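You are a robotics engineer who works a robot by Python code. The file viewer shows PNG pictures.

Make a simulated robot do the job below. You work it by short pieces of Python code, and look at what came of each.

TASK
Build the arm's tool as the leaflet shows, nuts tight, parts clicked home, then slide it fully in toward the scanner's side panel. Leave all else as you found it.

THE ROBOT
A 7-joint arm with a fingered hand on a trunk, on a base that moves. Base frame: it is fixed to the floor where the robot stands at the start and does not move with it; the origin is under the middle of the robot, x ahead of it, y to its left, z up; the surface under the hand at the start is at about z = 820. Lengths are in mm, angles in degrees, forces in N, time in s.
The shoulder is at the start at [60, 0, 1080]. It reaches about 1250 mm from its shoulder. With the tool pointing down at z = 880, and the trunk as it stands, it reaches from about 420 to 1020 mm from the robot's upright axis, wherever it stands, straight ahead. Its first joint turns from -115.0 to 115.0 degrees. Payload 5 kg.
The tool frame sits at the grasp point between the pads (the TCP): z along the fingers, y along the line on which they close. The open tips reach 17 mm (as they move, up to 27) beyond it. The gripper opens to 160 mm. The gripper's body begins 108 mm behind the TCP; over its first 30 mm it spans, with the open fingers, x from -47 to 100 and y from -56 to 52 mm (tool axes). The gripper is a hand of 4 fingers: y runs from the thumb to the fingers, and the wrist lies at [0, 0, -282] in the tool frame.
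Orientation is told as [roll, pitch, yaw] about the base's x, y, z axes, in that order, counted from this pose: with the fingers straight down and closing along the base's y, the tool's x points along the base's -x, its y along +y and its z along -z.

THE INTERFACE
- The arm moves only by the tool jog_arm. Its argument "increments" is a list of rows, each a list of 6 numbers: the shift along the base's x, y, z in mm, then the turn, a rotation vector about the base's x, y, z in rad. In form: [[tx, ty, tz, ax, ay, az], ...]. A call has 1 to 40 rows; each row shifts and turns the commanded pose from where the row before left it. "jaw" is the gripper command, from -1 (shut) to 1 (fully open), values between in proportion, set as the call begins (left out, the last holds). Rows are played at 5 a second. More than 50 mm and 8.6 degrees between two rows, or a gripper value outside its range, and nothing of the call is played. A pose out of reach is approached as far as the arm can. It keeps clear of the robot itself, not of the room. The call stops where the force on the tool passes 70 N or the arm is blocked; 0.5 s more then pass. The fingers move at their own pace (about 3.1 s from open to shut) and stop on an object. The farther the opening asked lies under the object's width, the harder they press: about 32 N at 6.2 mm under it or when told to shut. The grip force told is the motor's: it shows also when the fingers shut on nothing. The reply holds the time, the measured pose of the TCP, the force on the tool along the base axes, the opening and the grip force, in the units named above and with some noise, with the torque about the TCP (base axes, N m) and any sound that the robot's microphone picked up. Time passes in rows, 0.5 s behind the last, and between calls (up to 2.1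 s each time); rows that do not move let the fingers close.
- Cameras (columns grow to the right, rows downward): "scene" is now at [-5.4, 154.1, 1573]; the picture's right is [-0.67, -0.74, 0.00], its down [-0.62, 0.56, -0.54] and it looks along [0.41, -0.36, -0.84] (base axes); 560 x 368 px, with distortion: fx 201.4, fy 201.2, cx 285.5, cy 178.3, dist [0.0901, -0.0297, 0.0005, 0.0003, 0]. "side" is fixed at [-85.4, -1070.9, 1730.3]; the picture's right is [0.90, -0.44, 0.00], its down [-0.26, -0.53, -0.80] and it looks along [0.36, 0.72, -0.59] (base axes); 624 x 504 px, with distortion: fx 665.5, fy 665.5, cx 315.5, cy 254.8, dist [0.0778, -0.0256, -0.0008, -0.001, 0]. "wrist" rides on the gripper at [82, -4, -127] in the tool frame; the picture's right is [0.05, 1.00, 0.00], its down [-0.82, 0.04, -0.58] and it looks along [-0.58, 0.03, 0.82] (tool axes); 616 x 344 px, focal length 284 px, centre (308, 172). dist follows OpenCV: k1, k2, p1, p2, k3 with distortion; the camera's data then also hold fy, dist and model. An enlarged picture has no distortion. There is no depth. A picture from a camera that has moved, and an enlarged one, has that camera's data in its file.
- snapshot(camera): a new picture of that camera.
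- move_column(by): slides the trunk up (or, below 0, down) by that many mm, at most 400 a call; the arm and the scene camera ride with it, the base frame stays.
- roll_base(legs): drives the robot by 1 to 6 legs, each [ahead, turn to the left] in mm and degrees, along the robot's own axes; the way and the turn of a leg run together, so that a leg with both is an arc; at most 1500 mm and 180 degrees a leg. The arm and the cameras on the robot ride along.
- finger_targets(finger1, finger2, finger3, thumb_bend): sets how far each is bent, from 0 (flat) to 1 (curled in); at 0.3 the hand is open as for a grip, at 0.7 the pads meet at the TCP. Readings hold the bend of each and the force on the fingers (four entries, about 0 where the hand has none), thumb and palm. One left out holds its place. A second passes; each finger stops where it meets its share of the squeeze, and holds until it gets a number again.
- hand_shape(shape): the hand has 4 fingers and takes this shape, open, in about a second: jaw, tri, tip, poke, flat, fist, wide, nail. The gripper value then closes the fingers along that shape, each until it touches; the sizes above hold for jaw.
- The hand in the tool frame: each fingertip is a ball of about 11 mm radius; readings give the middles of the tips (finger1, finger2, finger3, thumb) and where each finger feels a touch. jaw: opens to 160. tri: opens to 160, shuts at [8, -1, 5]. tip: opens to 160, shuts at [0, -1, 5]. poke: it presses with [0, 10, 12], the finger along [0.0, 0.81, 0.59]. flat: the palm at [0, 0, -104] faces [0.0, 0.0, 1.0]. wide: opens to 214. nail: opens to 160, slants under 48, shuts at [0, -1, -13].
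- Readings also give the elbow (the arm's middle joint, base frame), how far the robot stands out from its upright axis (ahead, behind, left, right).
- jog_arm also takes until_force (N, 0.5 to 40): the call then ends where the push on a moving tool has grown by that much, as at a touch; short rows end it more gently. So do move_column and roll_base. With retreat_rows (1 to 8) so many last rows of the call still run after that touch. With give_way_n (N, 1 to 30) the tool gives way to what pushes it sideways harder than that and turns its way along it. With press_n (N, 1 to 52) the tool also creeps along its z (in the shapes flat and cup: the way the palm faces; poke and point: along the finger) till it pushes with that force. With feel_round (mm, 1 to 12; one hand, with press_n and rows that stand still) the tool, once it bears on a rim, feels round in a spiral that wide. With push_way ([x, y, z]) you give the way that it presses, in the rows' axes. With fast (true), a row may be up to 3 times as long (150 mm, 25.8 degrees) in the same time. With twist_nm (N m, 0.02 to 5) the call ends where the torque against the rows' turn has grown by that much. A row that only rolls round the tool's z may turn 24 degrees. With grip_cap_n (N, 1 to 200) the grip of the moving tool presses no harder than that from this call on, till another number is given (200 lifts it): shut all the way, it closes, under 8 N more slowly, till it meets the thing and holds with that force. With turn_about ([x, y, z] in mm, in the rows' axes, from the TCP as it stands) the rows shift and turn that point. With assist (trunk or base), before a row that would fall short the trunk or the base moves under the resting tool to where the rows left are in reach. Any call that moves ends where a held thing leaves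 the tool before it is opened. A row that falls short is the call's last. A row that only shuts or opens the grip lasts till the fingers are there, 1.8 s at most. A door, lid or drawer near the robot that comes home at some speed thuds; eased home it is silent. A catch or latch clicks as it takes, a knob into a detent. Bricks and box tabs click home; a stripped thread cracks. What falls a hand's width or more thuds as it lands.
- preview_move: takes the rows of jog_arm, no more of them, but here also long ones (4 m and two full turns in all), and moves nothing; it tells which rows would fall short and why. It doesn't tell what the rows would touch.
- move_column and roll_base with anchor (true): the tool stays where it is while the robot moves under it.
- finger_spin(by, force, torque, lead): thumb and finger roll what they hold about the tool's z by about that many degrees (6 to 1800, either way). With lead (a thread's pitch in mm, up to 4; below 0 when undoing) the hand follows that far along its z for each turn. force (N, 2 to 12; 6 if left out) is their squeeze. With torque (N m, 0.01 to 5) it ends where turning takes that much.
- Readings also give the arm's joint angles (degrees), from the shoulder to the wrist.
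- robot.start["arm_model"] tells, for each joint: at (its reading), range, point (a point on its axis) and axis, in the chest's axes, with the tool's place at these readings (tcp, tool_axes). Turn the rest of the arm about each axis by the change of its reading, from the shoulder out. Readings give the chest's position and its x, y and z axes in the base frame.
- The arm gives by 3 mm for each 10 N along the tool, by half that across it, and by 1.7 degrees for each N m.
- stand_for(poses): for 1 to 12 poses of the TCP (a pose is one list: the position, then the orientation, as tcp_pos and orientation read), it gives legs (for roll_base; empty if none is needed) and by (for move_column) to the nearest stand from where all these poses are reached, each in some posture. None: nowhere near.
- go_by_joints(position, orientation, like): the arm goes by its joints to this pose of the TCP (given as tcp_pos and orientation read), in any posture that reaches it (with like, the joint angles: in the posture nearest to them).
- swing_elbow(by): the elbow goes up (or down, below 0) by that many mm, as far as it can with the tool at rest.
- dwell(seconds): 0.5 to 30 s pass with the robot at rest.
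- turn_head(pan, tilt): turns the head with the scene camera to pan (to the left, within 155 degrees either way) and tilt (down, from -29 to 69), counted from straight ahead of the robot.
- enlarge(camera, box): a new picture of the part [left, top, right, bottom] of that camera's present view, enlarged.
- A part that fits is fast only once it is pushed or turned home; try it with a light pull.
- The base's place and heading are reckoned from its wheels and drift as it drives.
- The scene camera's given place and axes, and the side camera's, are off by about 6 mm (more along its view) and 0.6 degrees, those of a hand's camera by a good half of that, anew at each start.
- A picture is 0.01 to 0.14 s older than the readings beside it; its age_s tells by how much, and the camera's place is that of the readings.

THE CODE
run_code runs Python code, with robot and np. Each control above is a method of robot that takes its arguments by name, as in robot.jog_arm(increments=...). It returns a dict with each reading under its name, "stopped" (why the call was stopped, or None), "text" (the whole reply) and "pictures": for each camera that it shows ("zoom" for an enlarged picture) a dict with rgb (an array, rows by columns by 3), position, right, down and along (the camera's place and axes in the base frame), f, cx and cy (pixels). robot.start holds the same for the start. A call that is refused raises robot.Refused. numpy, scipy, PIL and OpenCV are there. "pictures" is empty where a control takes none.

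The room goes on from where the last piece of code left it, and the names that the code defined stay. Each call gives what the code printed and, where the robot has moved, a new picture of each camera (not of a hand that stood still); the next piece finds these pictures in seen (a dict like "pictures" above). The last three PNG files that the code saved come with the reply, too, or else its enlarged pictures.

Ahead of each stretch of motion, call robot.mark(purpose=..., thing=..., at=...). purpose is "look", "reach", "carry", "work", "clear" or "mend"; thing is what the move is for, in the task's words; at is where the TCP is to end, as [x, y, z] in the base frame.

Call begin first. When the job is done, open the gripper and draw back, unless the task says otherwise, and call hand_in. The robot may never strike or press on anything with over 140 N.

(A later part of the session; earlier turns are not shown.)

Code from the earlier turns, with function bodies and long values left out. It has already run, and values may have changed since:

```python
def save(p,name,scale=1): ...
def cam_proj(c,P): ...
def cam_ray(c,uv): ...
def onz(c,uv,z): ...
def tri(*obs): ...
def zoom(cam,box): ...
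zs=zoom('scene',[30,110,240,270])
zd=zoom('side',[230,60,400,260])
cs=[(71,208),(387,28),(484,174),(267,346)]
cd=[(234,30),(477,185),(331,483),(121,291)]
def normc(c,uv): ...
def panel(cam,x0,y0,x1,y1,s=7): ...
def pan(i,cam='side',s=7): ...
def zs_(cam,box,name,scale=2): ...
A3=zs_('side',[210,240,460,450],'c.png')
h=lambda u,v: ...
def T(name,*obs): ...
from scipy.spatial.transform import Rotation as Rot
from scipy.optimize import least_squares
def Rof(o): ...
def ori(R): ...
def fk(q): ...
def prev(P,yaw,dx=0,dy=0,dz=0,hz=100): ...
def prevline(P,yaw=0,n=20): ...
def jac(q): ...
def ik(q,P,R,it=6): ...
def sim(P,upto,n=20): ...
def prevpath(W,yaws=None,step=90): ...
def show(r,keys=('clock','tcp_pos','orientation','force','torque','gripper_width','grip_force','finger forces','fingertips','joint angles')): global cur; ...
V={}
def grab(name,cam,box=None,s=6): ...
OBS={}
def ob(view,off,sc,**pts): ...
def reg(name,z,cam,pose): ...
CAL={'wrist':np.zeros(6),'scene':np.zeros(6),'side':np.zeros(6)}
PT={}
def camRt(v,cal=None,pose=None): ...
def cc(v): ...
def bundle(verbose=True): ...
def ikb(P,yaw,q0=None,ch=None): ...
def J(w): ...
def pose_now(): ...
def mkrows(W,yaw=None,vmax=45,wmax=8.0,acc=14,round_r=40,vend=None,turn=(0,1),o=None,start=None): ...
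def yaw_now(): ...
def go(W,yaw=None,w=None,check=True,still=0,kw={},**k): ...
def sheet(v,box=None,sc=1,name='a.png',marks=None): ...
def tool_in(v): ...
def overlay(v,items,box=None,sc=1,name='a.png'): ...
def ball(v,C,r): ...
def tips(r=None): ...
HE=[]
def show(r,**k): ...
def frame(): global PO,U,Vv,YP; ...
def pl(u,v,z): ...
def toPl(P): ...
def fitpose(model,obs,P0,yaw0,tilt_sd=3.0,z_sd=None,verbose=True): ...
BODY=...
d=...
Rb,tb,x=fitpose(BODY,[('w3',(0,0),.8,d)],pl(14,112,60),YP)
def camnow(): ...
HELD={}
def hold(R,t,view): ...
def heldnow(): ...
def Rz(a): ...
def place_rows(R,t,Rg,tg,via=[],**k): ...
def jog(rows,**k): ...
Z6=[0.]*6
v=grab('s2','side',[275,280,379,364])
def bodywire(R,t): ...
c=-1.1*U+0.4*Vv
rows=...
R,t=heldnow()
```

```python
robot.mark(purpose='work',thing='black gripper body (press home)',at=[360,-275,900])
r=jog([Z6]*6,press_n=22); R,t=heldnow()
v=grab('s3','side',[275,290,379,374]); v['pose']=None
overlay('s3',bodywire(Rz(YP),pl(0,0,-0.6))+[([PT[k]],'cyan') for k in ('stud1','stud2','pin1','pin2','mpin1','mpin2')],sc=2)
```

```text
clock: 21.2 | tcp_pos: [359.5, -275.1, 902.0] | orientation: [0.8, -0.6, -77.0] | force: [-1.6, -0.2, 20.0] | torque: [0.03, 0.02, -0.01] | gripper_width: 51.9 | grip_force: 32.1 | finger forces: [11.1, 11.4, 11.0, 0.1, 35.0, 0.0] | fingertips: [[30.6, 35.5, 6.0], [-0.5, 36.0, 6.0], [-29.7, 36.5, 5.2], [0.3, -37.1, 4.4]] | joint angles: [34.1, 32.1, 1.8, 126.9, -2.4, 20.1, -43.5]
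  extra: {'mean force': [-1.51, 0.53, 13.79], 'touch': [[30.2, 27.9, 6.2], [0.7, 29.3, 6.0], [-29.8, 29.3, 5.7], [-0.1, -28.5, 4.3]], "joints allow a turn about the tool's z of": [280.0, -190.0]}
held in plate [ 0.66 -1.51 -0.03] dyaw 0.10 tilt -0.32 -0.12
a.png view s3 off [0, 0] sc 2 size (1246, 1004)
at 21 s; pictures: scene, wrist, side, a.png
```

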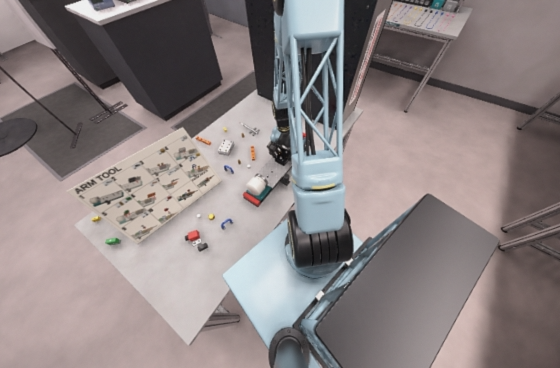

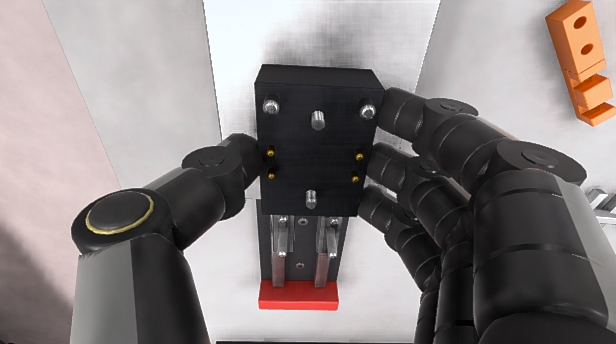

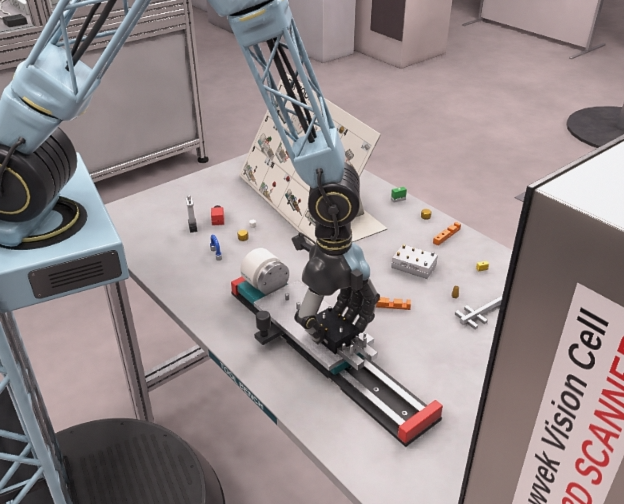

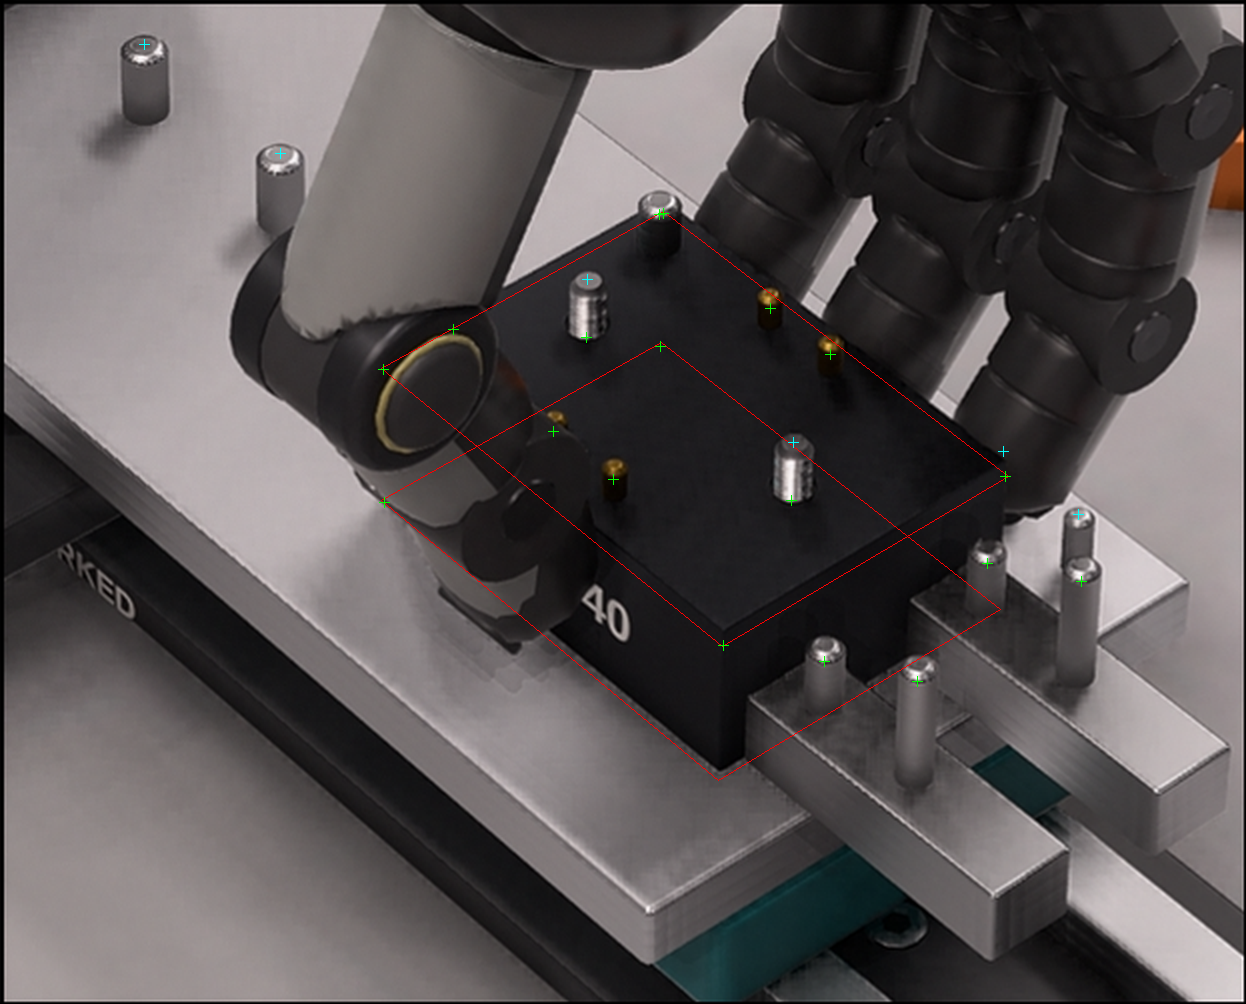

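```python
print(r['text'])
v=grab('w4','wrist',[250,55,390,265]); v['pose']='p4'
sheet('w4',None,1,'a.png'); sheet('s3',[230,270,520,440],4,'b.png')
```

```text
clock: 21.2
tcp_pos: [359.5, -275.1, 902.0]
orientation: [0.8, -0.6, -77.0]
force: [-1.6, -0.2, 20.0]
mean force: [-1.51, 0.53, 13.79]
torque: [0.03, 0.02, -0.01]
gripper_width: 51.9
grip_force: 32.1
shape: jaw
bend: [0.57, 0.57, 0.57, 0.57]
finger forces: [11.1, 11.4, 11.0, 0.1, 35.0, 0.0]
fingertips: [[30.6, 35.5, 6.0], [-0.5, 36.0, 6.0], [-29.7, 36.5, 5.2], [0.3, -37.1, 4.4]]
touch: [[30.2, 27.9, 6.2], [0.7, 29.3, 6.0], [-29.8, 29.3, 5.7], [-0.1, -28.5, 4.3]]
joint angles: [34.1, 32.1, 1.8, 126.9, -2.4, 20.1, -43.5]
elbow: [177.1, -167.7, 1596.5]
joints allow a turn about the tool's z of: [280.0, -190.0]
trunk travel left (down, up): [-553.0, 437.0]
robot x, y, heading: [-130.6, 1.2, 0.1]
stands out: [579.0, 310.0, 350.0, 350.0]
chest position: [-132.3, 1.1, 1197.7]
chest axes: [[1.0, -0.0015, 0.0007], [0.0015, 1.0, -0.0004], [-0.0007, 0.0004, 1.0]]
head pan, tilt: [-41.9, 57.0]
a.png view w4 off [0, 0] sc 1 size (840, 1260)
b.png view s3 off [230, 270] sc 4 size (1160, 680)
at 21 s; pictures: a.png, b.png
```

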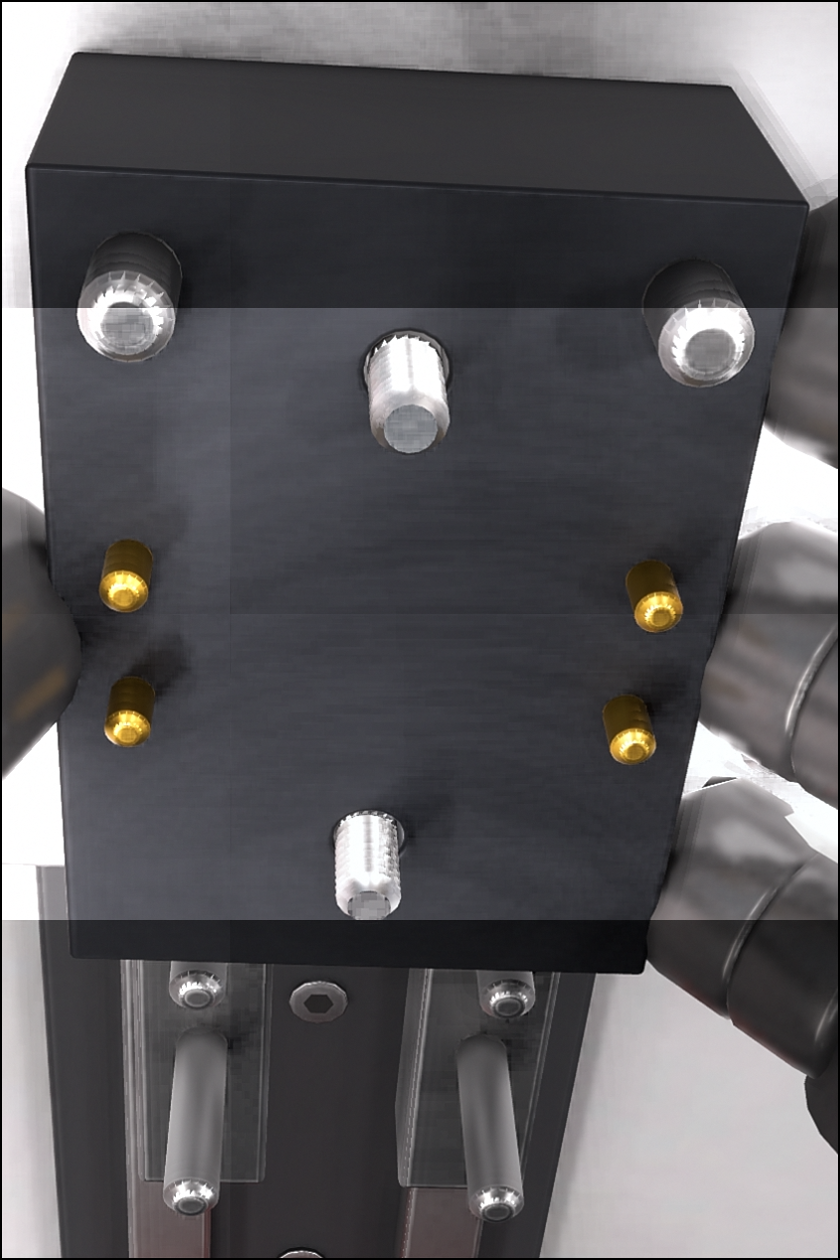

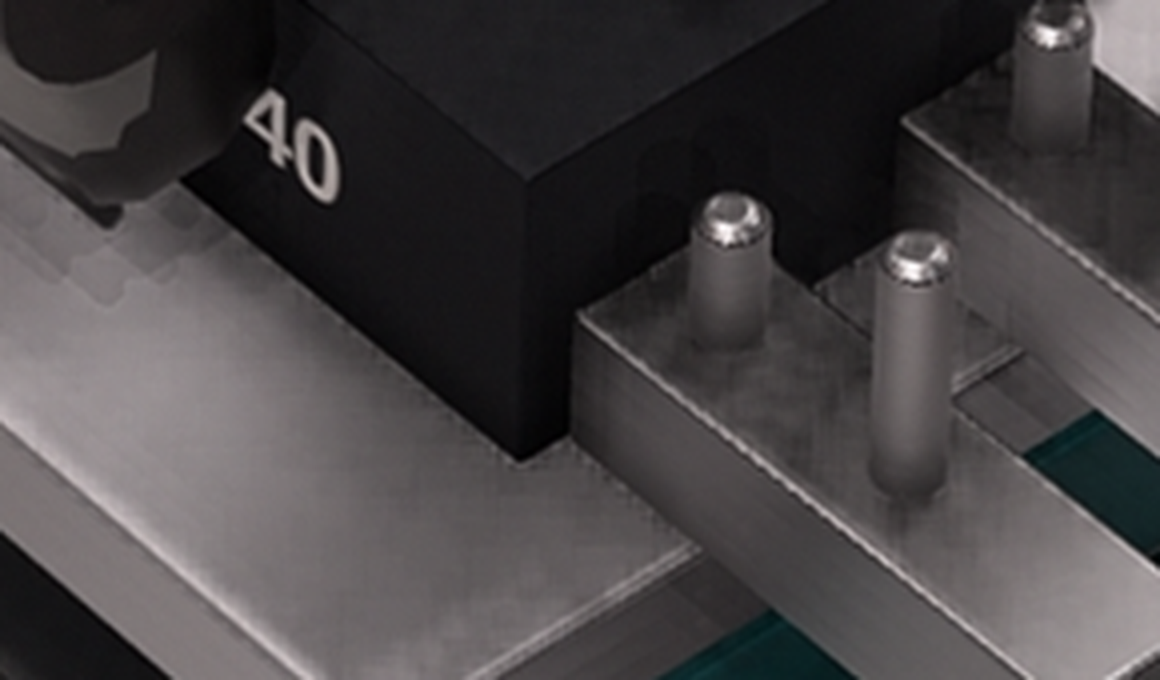

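```python
ob('w4',(0,0),1,stud1=(410,428),stud2=(369,905),q_pF=(709,353),q_yF1=(659,616),q_yF2=(633,751),q_yN2=(128,733),q_dN=(196,997),q_dF=(509,1005),q_sN=(191,1204),q_sF=(497,1210),q_cFN=(71,957),q_cFF=(643,974))
ob('s3',(0,0),2,q_pF=(660,200),q_yF1=(770,293),q_yF2=(831,341),q_yN2=(615,464),q_cFF=(1005,462))
ob('s3',(230,270),4,q_dN=(732,209),q_sN=(917,248),q_dF=(1055,17),q_cFN=(527,181))
ob('s3',(0,0),2,q_sF=(1083,565))
bundle(False); frame(); print(PO,YP)
for k in PT:
    if k[:2] in('q_','st','mp','pc','pi'): print(k,toPl(PT[k]))
c=cc('s3'); o,d=cam_ray(c,(230+520/4,270+463/4))
P=PT['q_cFN']; s_=np.dot(P[:2]-o[:2],d[:2])/np.dot(d[:2],d[:2]); print('bottom corner',toPl(o+s_*d))
# stud bases and pin bases on the plate
for k,view,uv in [('pin1','s3',(146/2,123/2)),('stud2','s2',(787/2,762/2))]:
    o,d=cam_ray(cc(view),uv); rad=4 if k=='pin1' else 3; P=PT[k][:2]-rad*d[:2]/np.linalg.norm(d[:2]); s_=np.dot(P-o[:2],d[:2])/np.dot(d[:2],d[:2]); print(k,'base',toPl(o+s_*d))
```

```text
wrist [-3.08 -2.27  0.27 -0.17  0.15 -0.02] +- [0.65 1.68 2.39 0.07 0.09 0.08]
scene [-5.82  0.73 -4.83  0.18 -0.04  0.23] +- [2.38 2.34 3.51 0.11 0.14 0.1 ]
side [ 0.21 -2.19 -2.73  0.13  0.61  0.17] +- [1.96 2.74 2.74 0.08 0.1  0.07]
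rms {'A1': 0.5, 'A2': 0.4, 'A3': 0.6, 'B1': 0.9, 'B2': 0.4, 'W1': 0.5, 'W2': 0.5, 'W3': 0.6, 'c1': 0.9, 's0': 0.6, 's1': 0.4, 's3': 0.4, 'w1': 0.9, 'w2': 0.4, 'w3': 0.6, 'w4': 0.5}
big [('c1', 'mpin2', [-0.2, 3.0])]
[ 360.31 -271.94  872.28] -77.00579667838304
stud2 [23.99 -0.05 39.8 ]
stud1 [-23.99   0.05  39.82]
pin2 [-100.28   -0.13   15.65]
pin1 [-136.36   -0.05   15.65]
mpin1 [25.08 44.07 12.72]
mpin2 [42.03 44.03 11.61]
pcFF [54.81 55.5   0.  ]
pcRF [-173.7    55.67    0.02]
pcFN [ 55.14 -55.28   0.06]
pcRN [-174.57  -54.96   -0.04]
q_pF [-31.05  21.    40.1 ]
q_yF1 [-6.33 22.   36.78]
q_yF2 [ 7.83 22.08 36.54]
q_yN2 [  7.71 -21.68  36.65]
q_dN [ 49.75 -16.26  26.75]
q_dF [49.79 16.8  26.55]
q_sN [ 69.74 -16.14  37.66]
q_sF [69.8  16.77 37.51]
q_cFN [ 40.66 -28.55  30.55]
q_cFF [40.54 29.01 30.68]
bottom corner [ 40.69 -28.52   1.23]
pin1 base [-133.25   -2.57    2.09]
stud2 base [26.22 -2.06  1.14]
at 21 s; pictures: none, as the robot has not moved
```

```python
PO0=PO.copy()
def frame():
    global U,Vv,PO,YP
    d=PT['stud2']-PT['pin1']; U=np.array([d[0],d[1],0])/np.linalg.norm(d[:2]); Vv=np.array([-U[1],U[0],0])
    PO=(PT['stud1']+PT['stud2'])/2; PO[2]-=38.8; YP=np.degrees(np.arctan2(U[1],U[0]))
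frame(); print(PO)
robot.mark(purpose='clear',thing='black gripper body',at=[360,-275,960])
r=jog([[0,0,3.5,0,0,0],[0,0,3,0,0,0]])
r=jog([Z6],jaw=J(72))
robot.mark(purpose='reach',thing='first brass nut',at=[354,168,935])
r=go([[360,-272,1000],[354,110,1000],[354,168,935]],yaw=13,round_r=60,turn=(.15,.9))
r=show(robot.hand_shape(shape='tip'))
```

```text
[ 360.31 -271.94  873.29]
clock: 21.8 | tcp_pos: [359.4, -275.0, 902.5] | orientation: [0.8, -0.5, -77.0] | force: [1.0, -1.9, 3.2] | torque: [0.06, -0.06, -0.01] | gripper_width: 51.9 | grip_force: 31.8 | finger forces: [11.1, 11.4, 10.9, 0.0, 32.7, 0.1] | fingertips: [[30.6, 35.5, 6.0], [-0.5, 36.0, 6.0], [-30.1, 37.1, 6.0], [0.3, -37.1, 4.4]] | joint angles: [34.1, 31.9, 1.9, 127.0, -2.4, 20.2, -43.5]
  extra: {'touch': [[29.9, 29.3, 6.0], [-0.3, 29.0, 5.6], [-29.9, 29.0, 6.3], [-0.1, -29.5, 4.6]], "joints allow a turn about the tool's z of": [280.0, -190.0]}
clock: 24.1 | tcp_pos: [359.2, -275.8, 902.4] | orientation: [0.5, -0.5, -76.9] | force: [0.3, 0.5, 0.2] | torque: [-0.01, -0.01, 0.02] | gripper_width: 72.0 | grip_force: 0.1 | finger forces: [0.1, 0.0, 0.1, 0.1, 0.1, 0.0] | fingertips: [[29.6, 47.6, 6.4], [-0.3, 47.0, 6.3], [-30.5, 47.2, 6.8], [0.0, -48.3, 4.1]] | joint angles: [34.0, 32.0, 1.8, 126.9, -2.5, 20.3, -43.4]
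  extra: {'mean force': [-0.12, -0.04, -0.03], "joints allow a turn about the tool's z of": [280.0, -190.0]}
clock: 28.0 | tcp_pos: [355.1, 167.8, 931.6] | orientation: [0.2, -0.1, 13.1] | force: [-0.5, 0.8, -0.3] | torque: [0.01, -0.02, 0.0] | gripper_width: 72.0 | grip_force: 0.0 | finger forces: [0.0, 0.0, 0.0, 0.1, 0.0, 0.0] | fingertips: [[29.6, 47.6, 6.4], [-0.3, 47.0, 6.3], [-30.5, 47.2, 6.8], [0.0, -48.3, 4.1]] | joint angles: [-2.0, 27.2, 22.1, 133.7, -26.0, 22.8, -57.1]
  extra: {"joints allow a turn about the tool's z of": [320.0, -150.0]}
clock: 28.9 | tcp_pos: [355.2, 167.5, 931.9] | orientation: [0.3, -0.2, 13.1] | force: [0.3, -0.1, 0.4] | torque: [0.02, -0.02, 0.03] | gripper_width: 159.9 | grip_force: 0.1 | finger forces: [0.0, 0.0, 0.0, 0.0, 0.1, 0.1] | fingertips: [[30.3, 119.4, -11.5], [-0.3, 89.6, 6.9], [-29.9, 118.4, -10.0], [0.5, -88.8, 5.2]] | joint angles: [-1.9, 27.1, 22.2, 133.8, -25.9, 22.7, -57.2]
at 29 s; pictures: scene, wrist, side
```

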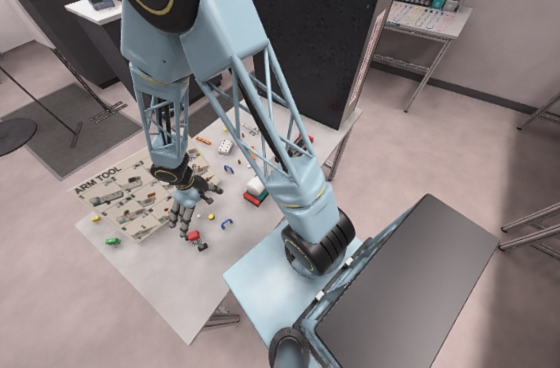

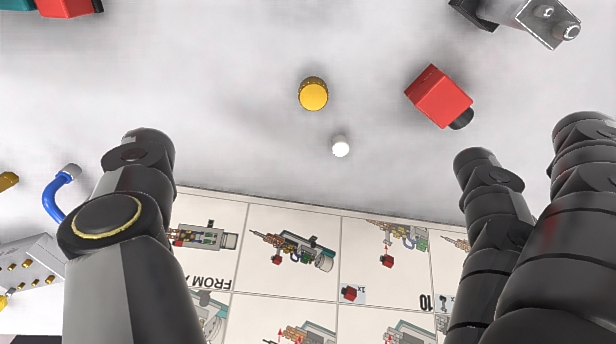

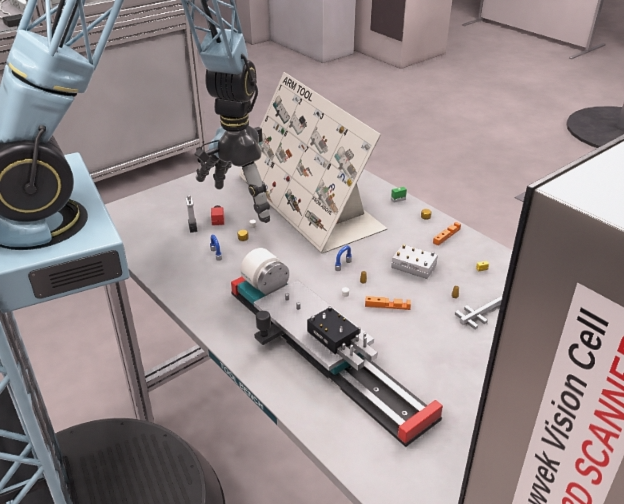

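```python
v=grab('w5','wrist',[288,0,590,165]); v['pose']='p5'
sheet('w5',None,0.85,'a.png')
v=grab('s4','side',[175,190,279,274]); v['pose']=None
sheet('s4',None,2,'b.png')
v=grab('s5','side',[275,290,379,374]); v['pose']=None
sheet('s5',None,2,'c.png')
```

```text
a.png view w5 off [0, 0] sc 0.85 size (1540, 841)
b.png view s4 off [0, 0] sc 2 size (1240, 1006)
c.png view s5 off [0, 0] sc 2 size (1246, 1004)
at 29 s; pictures: a.png, b.png, c.png
```

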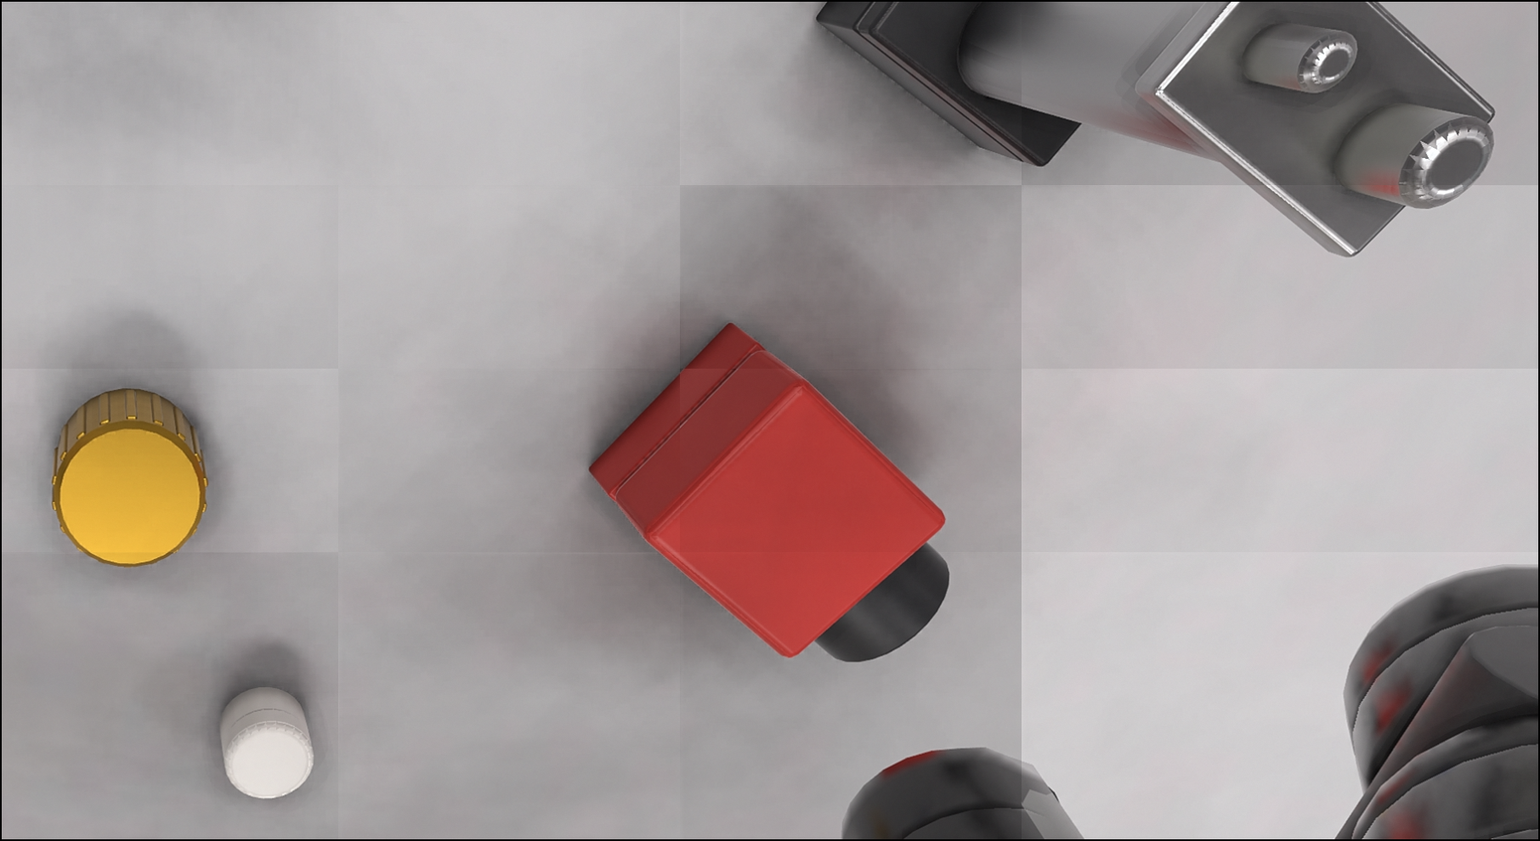

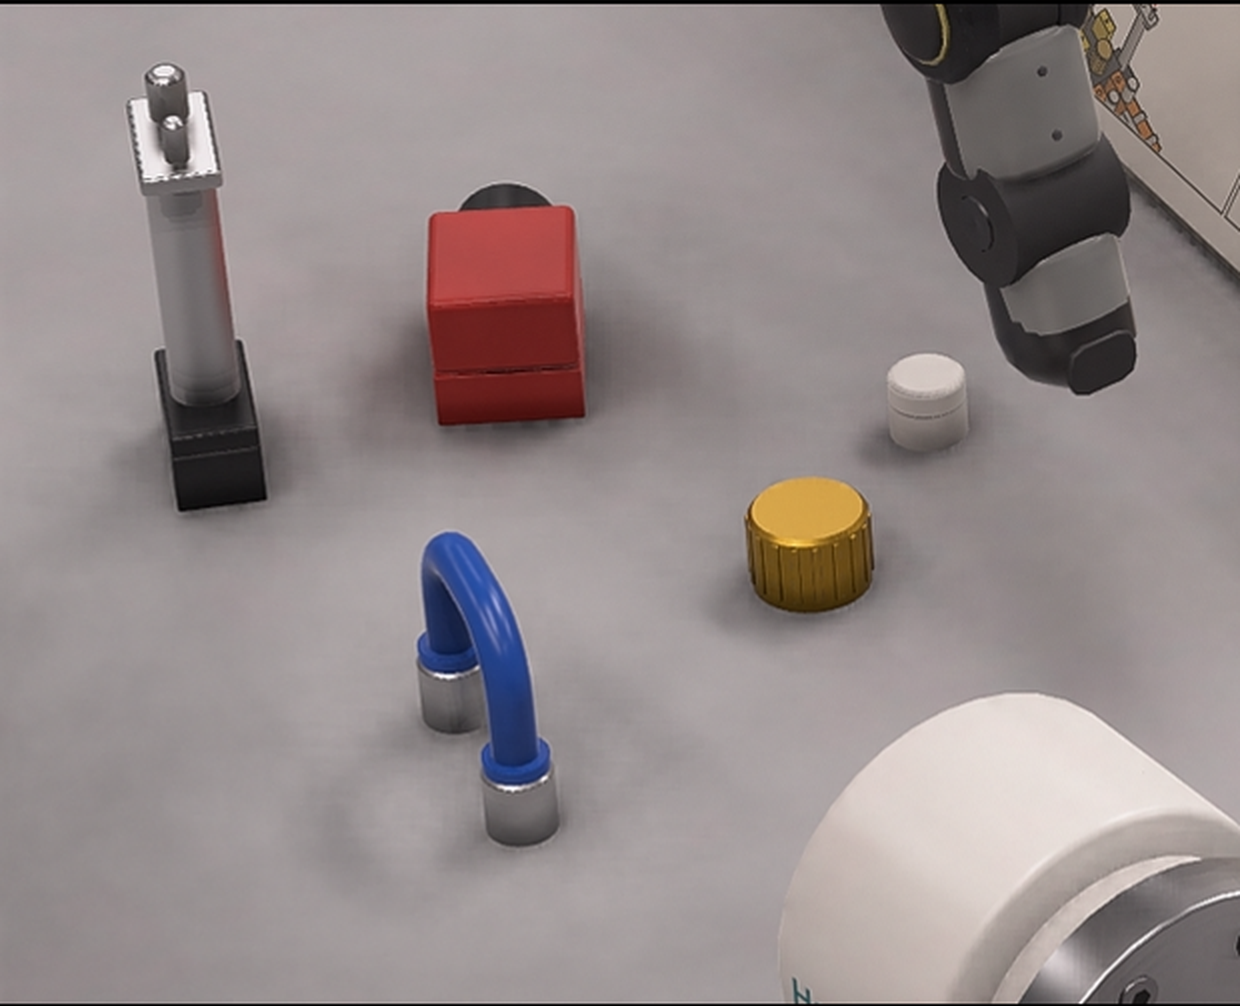

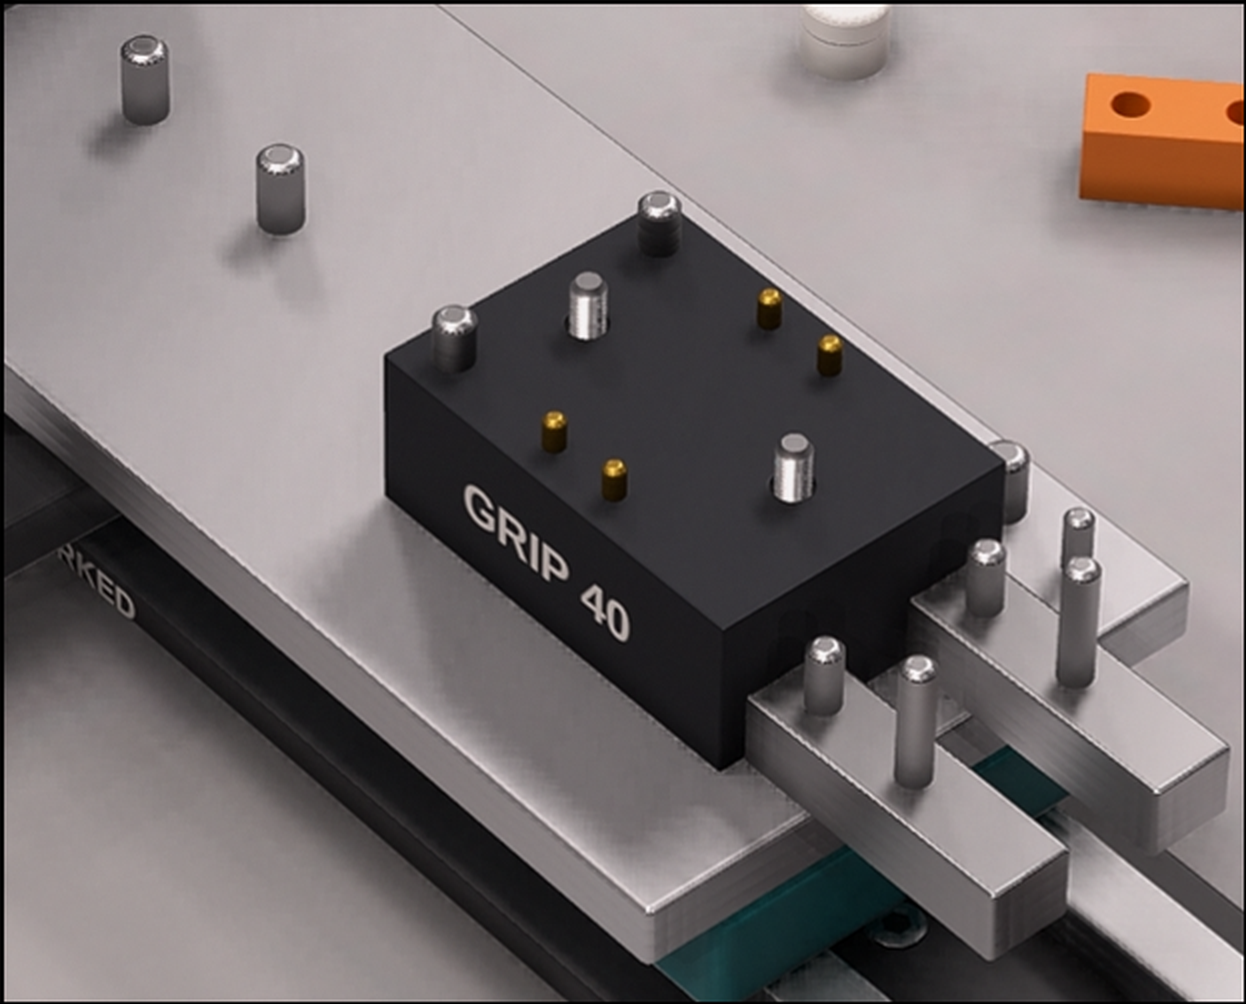

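```python
for k in [('A1','nut1'),('A1','cap2'),('A1','mtB'),('A1','mtS')]: OBS.pop(k)
ob('w5',(0,0),.85,nut1=(129.5,496.5),cap2=(268.5,763),mtB=(1458,166),mtS=(1332,62),rc_bR=(589,468),rc_bL=(730,323),rc_tR=(650,536),rc_tL=(801,387),rc_fL=(946,520),rc_fR=(790,658))
ob('s4',(0,0),2,nut1=(809,509),cap2=(926,373),mtB=(165,71),mtS=(173,121),rc_bR=(585,415),rc_bL=(438,423),rc_tR=(575,297),rc_tL=(428,303),rc_fL=(429,213),rc_fR=(574,206),h1a=(516,755),h1b=(449,649))
ob('c1',(0,0),1,h1a=(962,738),h1b=(908,774))
bundle(False); frame(); print(PO,YP)
for k in PT:
    if k[:2] in('rc','nu','ca','mt','h1'): print(k,PT[k])
def vline(view,uv,P,rad=0):
    o,d=cam_ray(cc(view),uv); Q=np.array(P[:2])-rad*d[:2]/np.linalg.norm(d[:2]); s_=np.dot(Q-o[:2],d[:2])/np.dot(d[:2],d[:2]); return o+s_*d
print('nut foot',vline('s4',(812/2,611/2),PT['nut1'],12),'cap foot',vline('s4',(929/2,449/2),PT['cap2'],7.5))
c=cc('w5'); print('dia',np.linalg.norm(onz(c,(53/.85,490/.85),PT['nut1'][2]-2)-onz(c,(207/.85,490/.85),PT['nut1'][2]-2)),np.linalg.norm(onz(c,(222/.85,756/.85),PT['cap2'][2]-1)-onz(c,(314/.85,756/.85),PT['cap2'][2]-1)))
print('lens',onz(c,(850/.85,660/.85),843),onz(c,(948/.85,575/.85),843))
print('leaflet foot',onz(cc('c1'),(905,484),823.5),onz(cc('c1'),(367,874),823.5))
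LC=[tri((cc(dict(zs,cam='scene',pose='old')),a),(cc(dict(zd,cam='side')),b))[0] for a,b in zip(cs,cd)]; print(np.array(LC))
z=dict(A3); z.update(cam='side'); print('flange top',tri((cc('A1'),(790/2,712/2)),(cc('c1'),(1172,448))))
```

```text
wrist [-3.69 -2.69  0.65 -0.16  0.24 -0.08] +- [0.45 1.68 2.4  0.07 0.07 0.06]
scene [-7.92  1.33 -8.51  0.15  0.14  0.17] +- [2.01 2.2  2.64 0.1  0.12 0.07]
side [ 1.61 -2.06 -3.99  0.11  0.53  0.12] +- [1.44 2.65 2.14 0.06 0.06 0.06]
rms {'A2': 0.5, 'A3': 0.9, 'B1': 0.8, 'B2': 0.6, 'W1': 0.5, 'W2': 0.5, 'W3': 0.6, 'c1': 1.0, 's0': 0.6, 's1': 0.5, 's3': 0.4, 's4': 1.1, 'w1': 0.9, 'w2': 0.4, 'w3': 0.6, 'w4': 0.5, 'w5': 0.5}
big [('c1', 'mpin2', [-0.4, 3.1])]
[ 359.93 -272.2   872.62] -76.97184318494878
cap1 [ 472.14 -123.52  833.77]
cap2 [396.92 208.83 833.87]
nut1 [355.27 169.78 837.02]
mtB [263.79 270.71 908.83]
mtS [259.92 254.11 907.17]
rc_bR [334.86 244.29 821.11]
rc_bL [307.34 254.65 821.28]
rc_tR [334.99 246.14 848.66]
rc_tL [308.44 255.16 849.96]
rc_fL [319.7  286.67 850.51]
rc_fR [346.92 277.34 849.56]
h1a [274.76 117.46 837.25]
h1b [276.02 157.61 836.33]
nut foot [350.71 158.67 820.9 ] cap foot [393.75 202.01 820.51]
dia 24.432026925785816 16.588586609954664
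lens [346.68 291.38 843.  ] [329.17 297.82 843.  ]
leaflet foot [493.33  31.84 823.5 ] [456.65 448.27 823.5 ]
[[ 604.57  459.93 1087.28]
 [ 641.3    42.18 1086.12]
 [ 498.59   33.29  821.72]
 [ 458.52  447.51  824.45]]
flange top (array([311.12, -97.46, 938.16]), [6.4, 6.4])
at 29 s; pictures: none, as the robot has not moved
```

```python
n1=PT['nut1']
robot.mark(purpose='reach',thing='first brass nut',at=[355.3,169.8,839])
r=go([[n1[0],n1[1],885],[n1[0],n1[1],850]],yaw=-28,w=40,vmax=9,acc=4,turn=(0,.6),still=2)
v=grab('w6','wrist',[240,95,390,200],s=6); v['pose']='p6'
overlay('w6',[(ball('w6',p,11),'red') for p in tips()]+[([n1],'lime')],sc=1.3)
```

```text
clock: 32.0 | tcp_pos: [354.7, 171.3, 850.9] | orientation: [0.0, 0.1, -28.1] | force: [0.3, -1.1, 0.1] | torque: [0.04, 0.01, 0.01] | gripper_width: 38.0 | grip_force: 0.2 | finger forces: [0.0, 0.1, 0.0, 0.0, 0.0, 0.1] | fingertips: [[29.6, 123.4, -13.9], [0.0, 26.2, 4.7], [-30.5, 125.0, -14.9], [-1.0, -30.5, 2.8]] | joint angles: [-16.9, 36.0, 5.7, 133.0, -16.4, 11.7, -24.4]
  extra: {'mean force': [0.04, 0.16, 0.0], "joints allow a turn about the tool's z of": [280.0, -200.0]}
a.png view w6 off [0, 0] sc 1.3 size (1168, 819)
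at 32 s; pictures: scene, wrist, side, a.png
```

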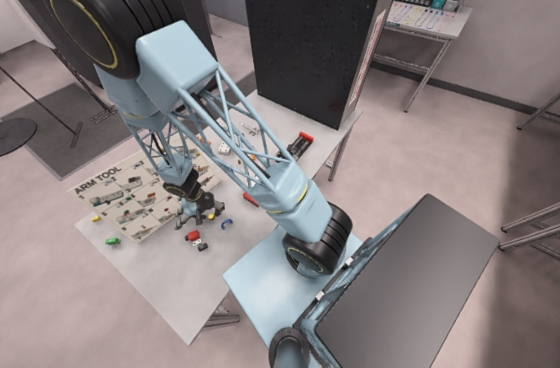

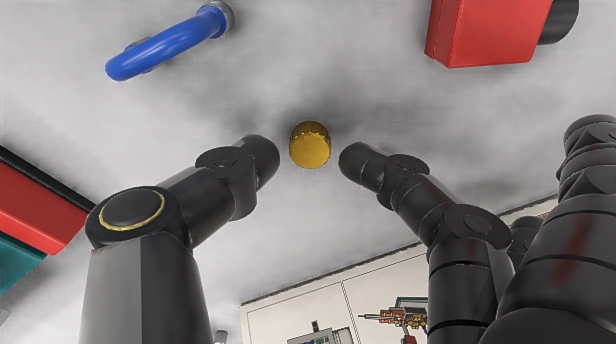

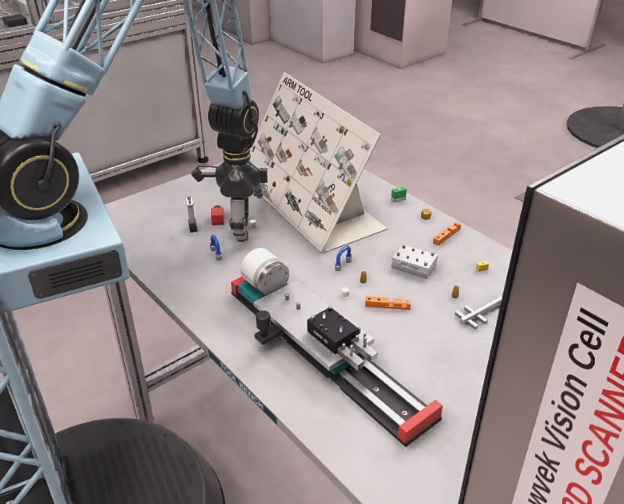

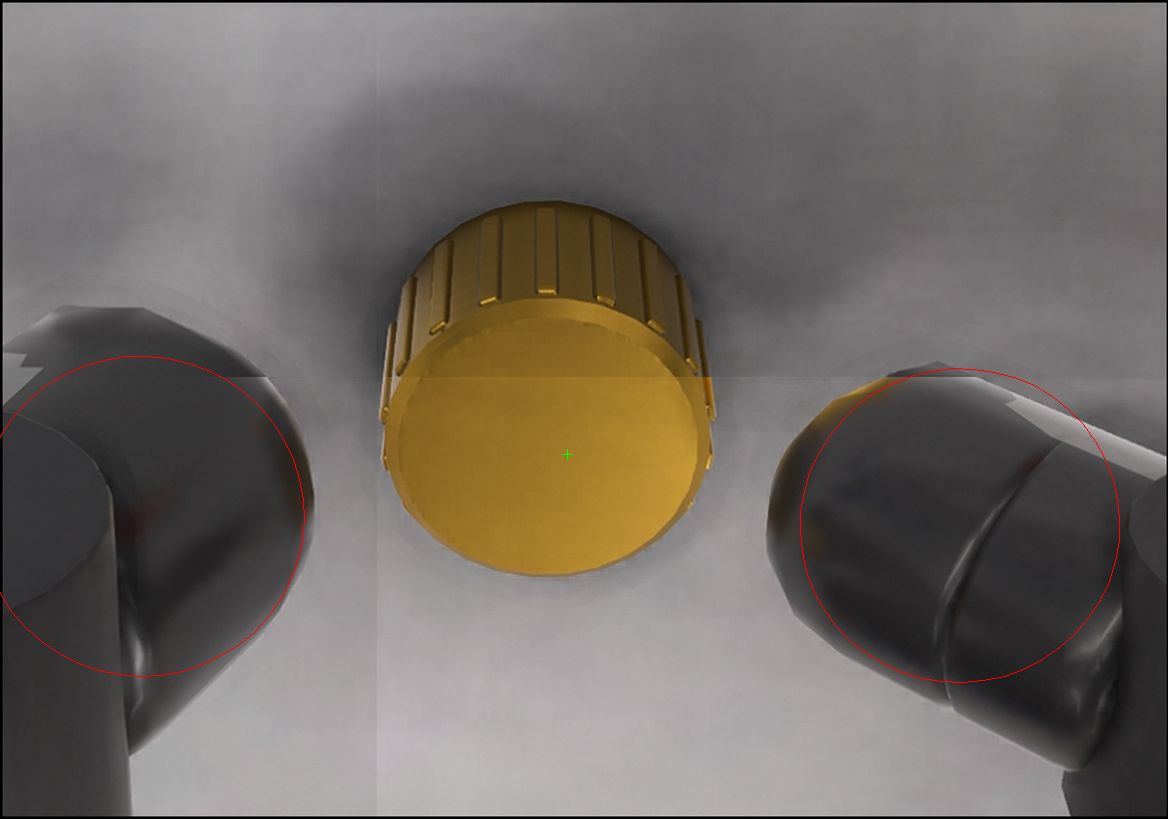

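```python
ws=[n for n in V if V[n]['cam']=='wrist' and 'tcp' in V[n] and n!='t']
TI=[tool_in(V[n]) for n in ws]
for n,a in zip(ws,TI): print(n,a[0],np.degrees(Rot.from_matrix(a[1]@TI[0][1].T).as_rotvec()))
Rn=Rot.from_matrix([a[1] for a in TI]).mean().as_matrix(); tn=np.mean([a[0] for a in TI],0); print(tn)
def toolcam(v):
    v=V[v] if isinstance(v,str) else v
    cal=CAL['wrist']; t=tn+Rn@cal[:3]; R=Rn@Rot.from_rotvec(np.radians(cal[3:])).as_matrix()
    return dict(position=t,right=R[:,0],down=R[:,1],along=R[:,2],f=v['f'],cx=v['cx'],cy=v['cy'])
c=toolcam('w6'); print(c['position'])
print('nut top in tool',onz(c,(548/1.3,447/1.3),850.9-837))
print('tips px',cam_proj(c,[cur['fingertips'][1],cur['fingertips'][3],[0,0,4]])*1.3)
```

```text
w1 [  80.87   -4.94 -128.24] [ 0. -0. -0.]
w2 [  81.14   -4.45 -127.66] [-0.23 -0.03 -0.01]
w3 [  82.11   -1.94 -127.61] [-0.13  0.14  0.14]
w4 [  81.19   -3.52 -126.12] [-0.04  0.12 -0.08]
w5 [  81.72   -3.41 -128.21] [0.07 0.01 0.04]
w6 [  82.41   -4.89 -127.36] [0.   0.13 0.07]
[  81.57   -3.86 -127.53]
[  83.2    -7.64 -125.45]
nut top in tool [-1.81 -1.3  13.9 ]
tips px [[942.6  511.74]
 [126.2  501.79]
 [569.57 500.21]]
at 32 s; pictures: none, as the robot has not moved
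```

```python
def tool2base(d): return Rof(cur['orientation'])@np.array(d,float)
d=tool2base([-1.8,0,0])
r=jog([[d[0]*.6,d[1]*.6,-4,0,0,0],[d[0]*.4,d[1]*.4,-4,0,0,0],[0,0,-2.5,0,0,0]]+[[0,0,-1.5,0,0,0]]*5+[[0,0,0.8,0,0,0]],until_force=2.5,retreat_rows=1)
r=jog([Z6],jaw=-1,grip_cap_n=12)
```

```text
clock: 34.3 | tcp_pos: [356.1, 170.5, 839.9] | orientation: [0.0, 0.1, -28.1] | force: [-0.3, 1.1, 0.4] | torque: [0.01, 0.01, -0.01] | gripper_width: 40.5 | grip_force: 0.1 | finger forces: [0.0, 0.0, 0.0, 0.0, 0.1, 0.0] | fingertips: [[29.7, 125.1, -15.2], [-0.1, 29.8, 6.2], [-29.9, 123.9, -14.1], [0.0, -32.6, 4.4]] | joint angles: [-17.3, 37.6, 5.1, 132.5, -16.7, 10.5, -24.2]
  extra: {"joints allow a turn about the tool's z of": [280.0, -200.0], 'a touch in row 6; it went on from row 9': ''}
clock: 36.2 | tcp_pos: [356.2, 170.5, 839.7] | orientation: [0.0, 0.1, -28.1] | force: [0.6, 0.0, 0.2] | torque: [0.0, 0.01, 0.04] | gripper_width: 21.8 | grip_force: 12.1 | finger forces: [0.0, 9.8, 0.0, 0.1, 9.8, 0.0] | fingertips: [[30.0, 110.2, -4.0], [-0.5, 17.6, 5.7], [-29.3, 109.2, -2.0], [0.6, -23.0, 2.9]] | joint angles: [-17.2, 37.6, 5.1, 132.5, -16.7, 10.5, -24.3]
  extra: {'mean force': [0.0, -0.16, 0.0], 'touch': [None, [0.7, 10.4, 5.2], None, [-0.3, -13.3, 2.8]], "joints allow a turn about the tool's z of": [280.0, -200.0]}
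at 36 s; pictures: scene, wrist, side
```

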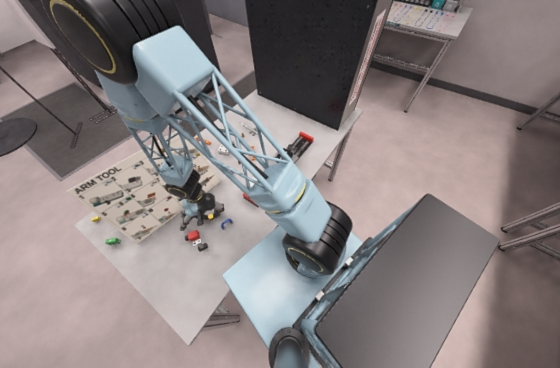

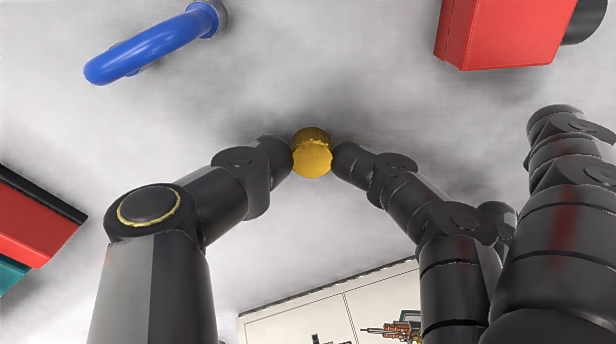

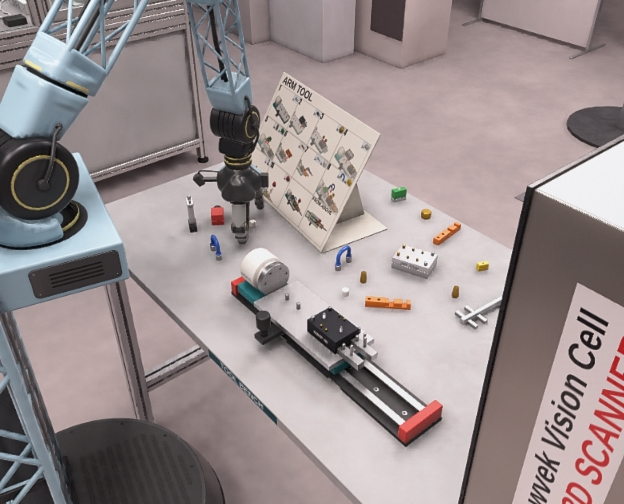

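```python
robot.mark(purpose='carry',thing='first brass nut',at=list(pl(-24,0,57)))
tg=pl(-24,0,38.8+30+18.4)+np.array([0,1.3,0])
r=go([[356,165,990],[354,-190,995],tg],yaw=YP+90,round_r=70,turn=(.2,.9),still=2)
v=grab('w7','wrist',[255,45,365,200],s=6); v['pose']='p7'
sheet('w7',None,1.2,'a.png')
v=grab('s6','side',[275,260,379,344]); v['pose']=None
sheet('s6',None,2,'b.png')
```

```text
clock: 40.2 | tcp_pos: [355.3, -247.7, 960.2] | orientation: [-0.1, 0.1, 12.9] | force: [-0.2, 0.7, -0.7] | torque: [-0.01, 0.0, 0.01] | gripper_width: 21.8 | grip_force: 11.9 | finger forces: [0.0, 9.8, 0.0, 0.1, 9.8, 0.1] | fingertips: [[29.6, 95.1, 4.9], [-0.5, 17.6, 5.7], [-30.2, 94.3, 5.0], [0.6, -23.0, 2.9]] | joint angles: [46.3, 25.8, 18.9, 128.6, -17.9, 27.9, -116.4]
  extra: {'mean force': [-0.24, -0.31, -0.65], 'touch': [None, [0.5, 10.7, 4.9], None, [-0.1, -13.0, 2.5]], "joints allow a turn about the tool's z of": [360.0, -100.0]}
a.png view w7 off [0, 0] sc 1.2 size (792, 1116)
b.png view s6 off [0, 0] sc 2 size (1246, 1006)
at 40 s; pictures: scene, wrist, side, a.png, b.png
```

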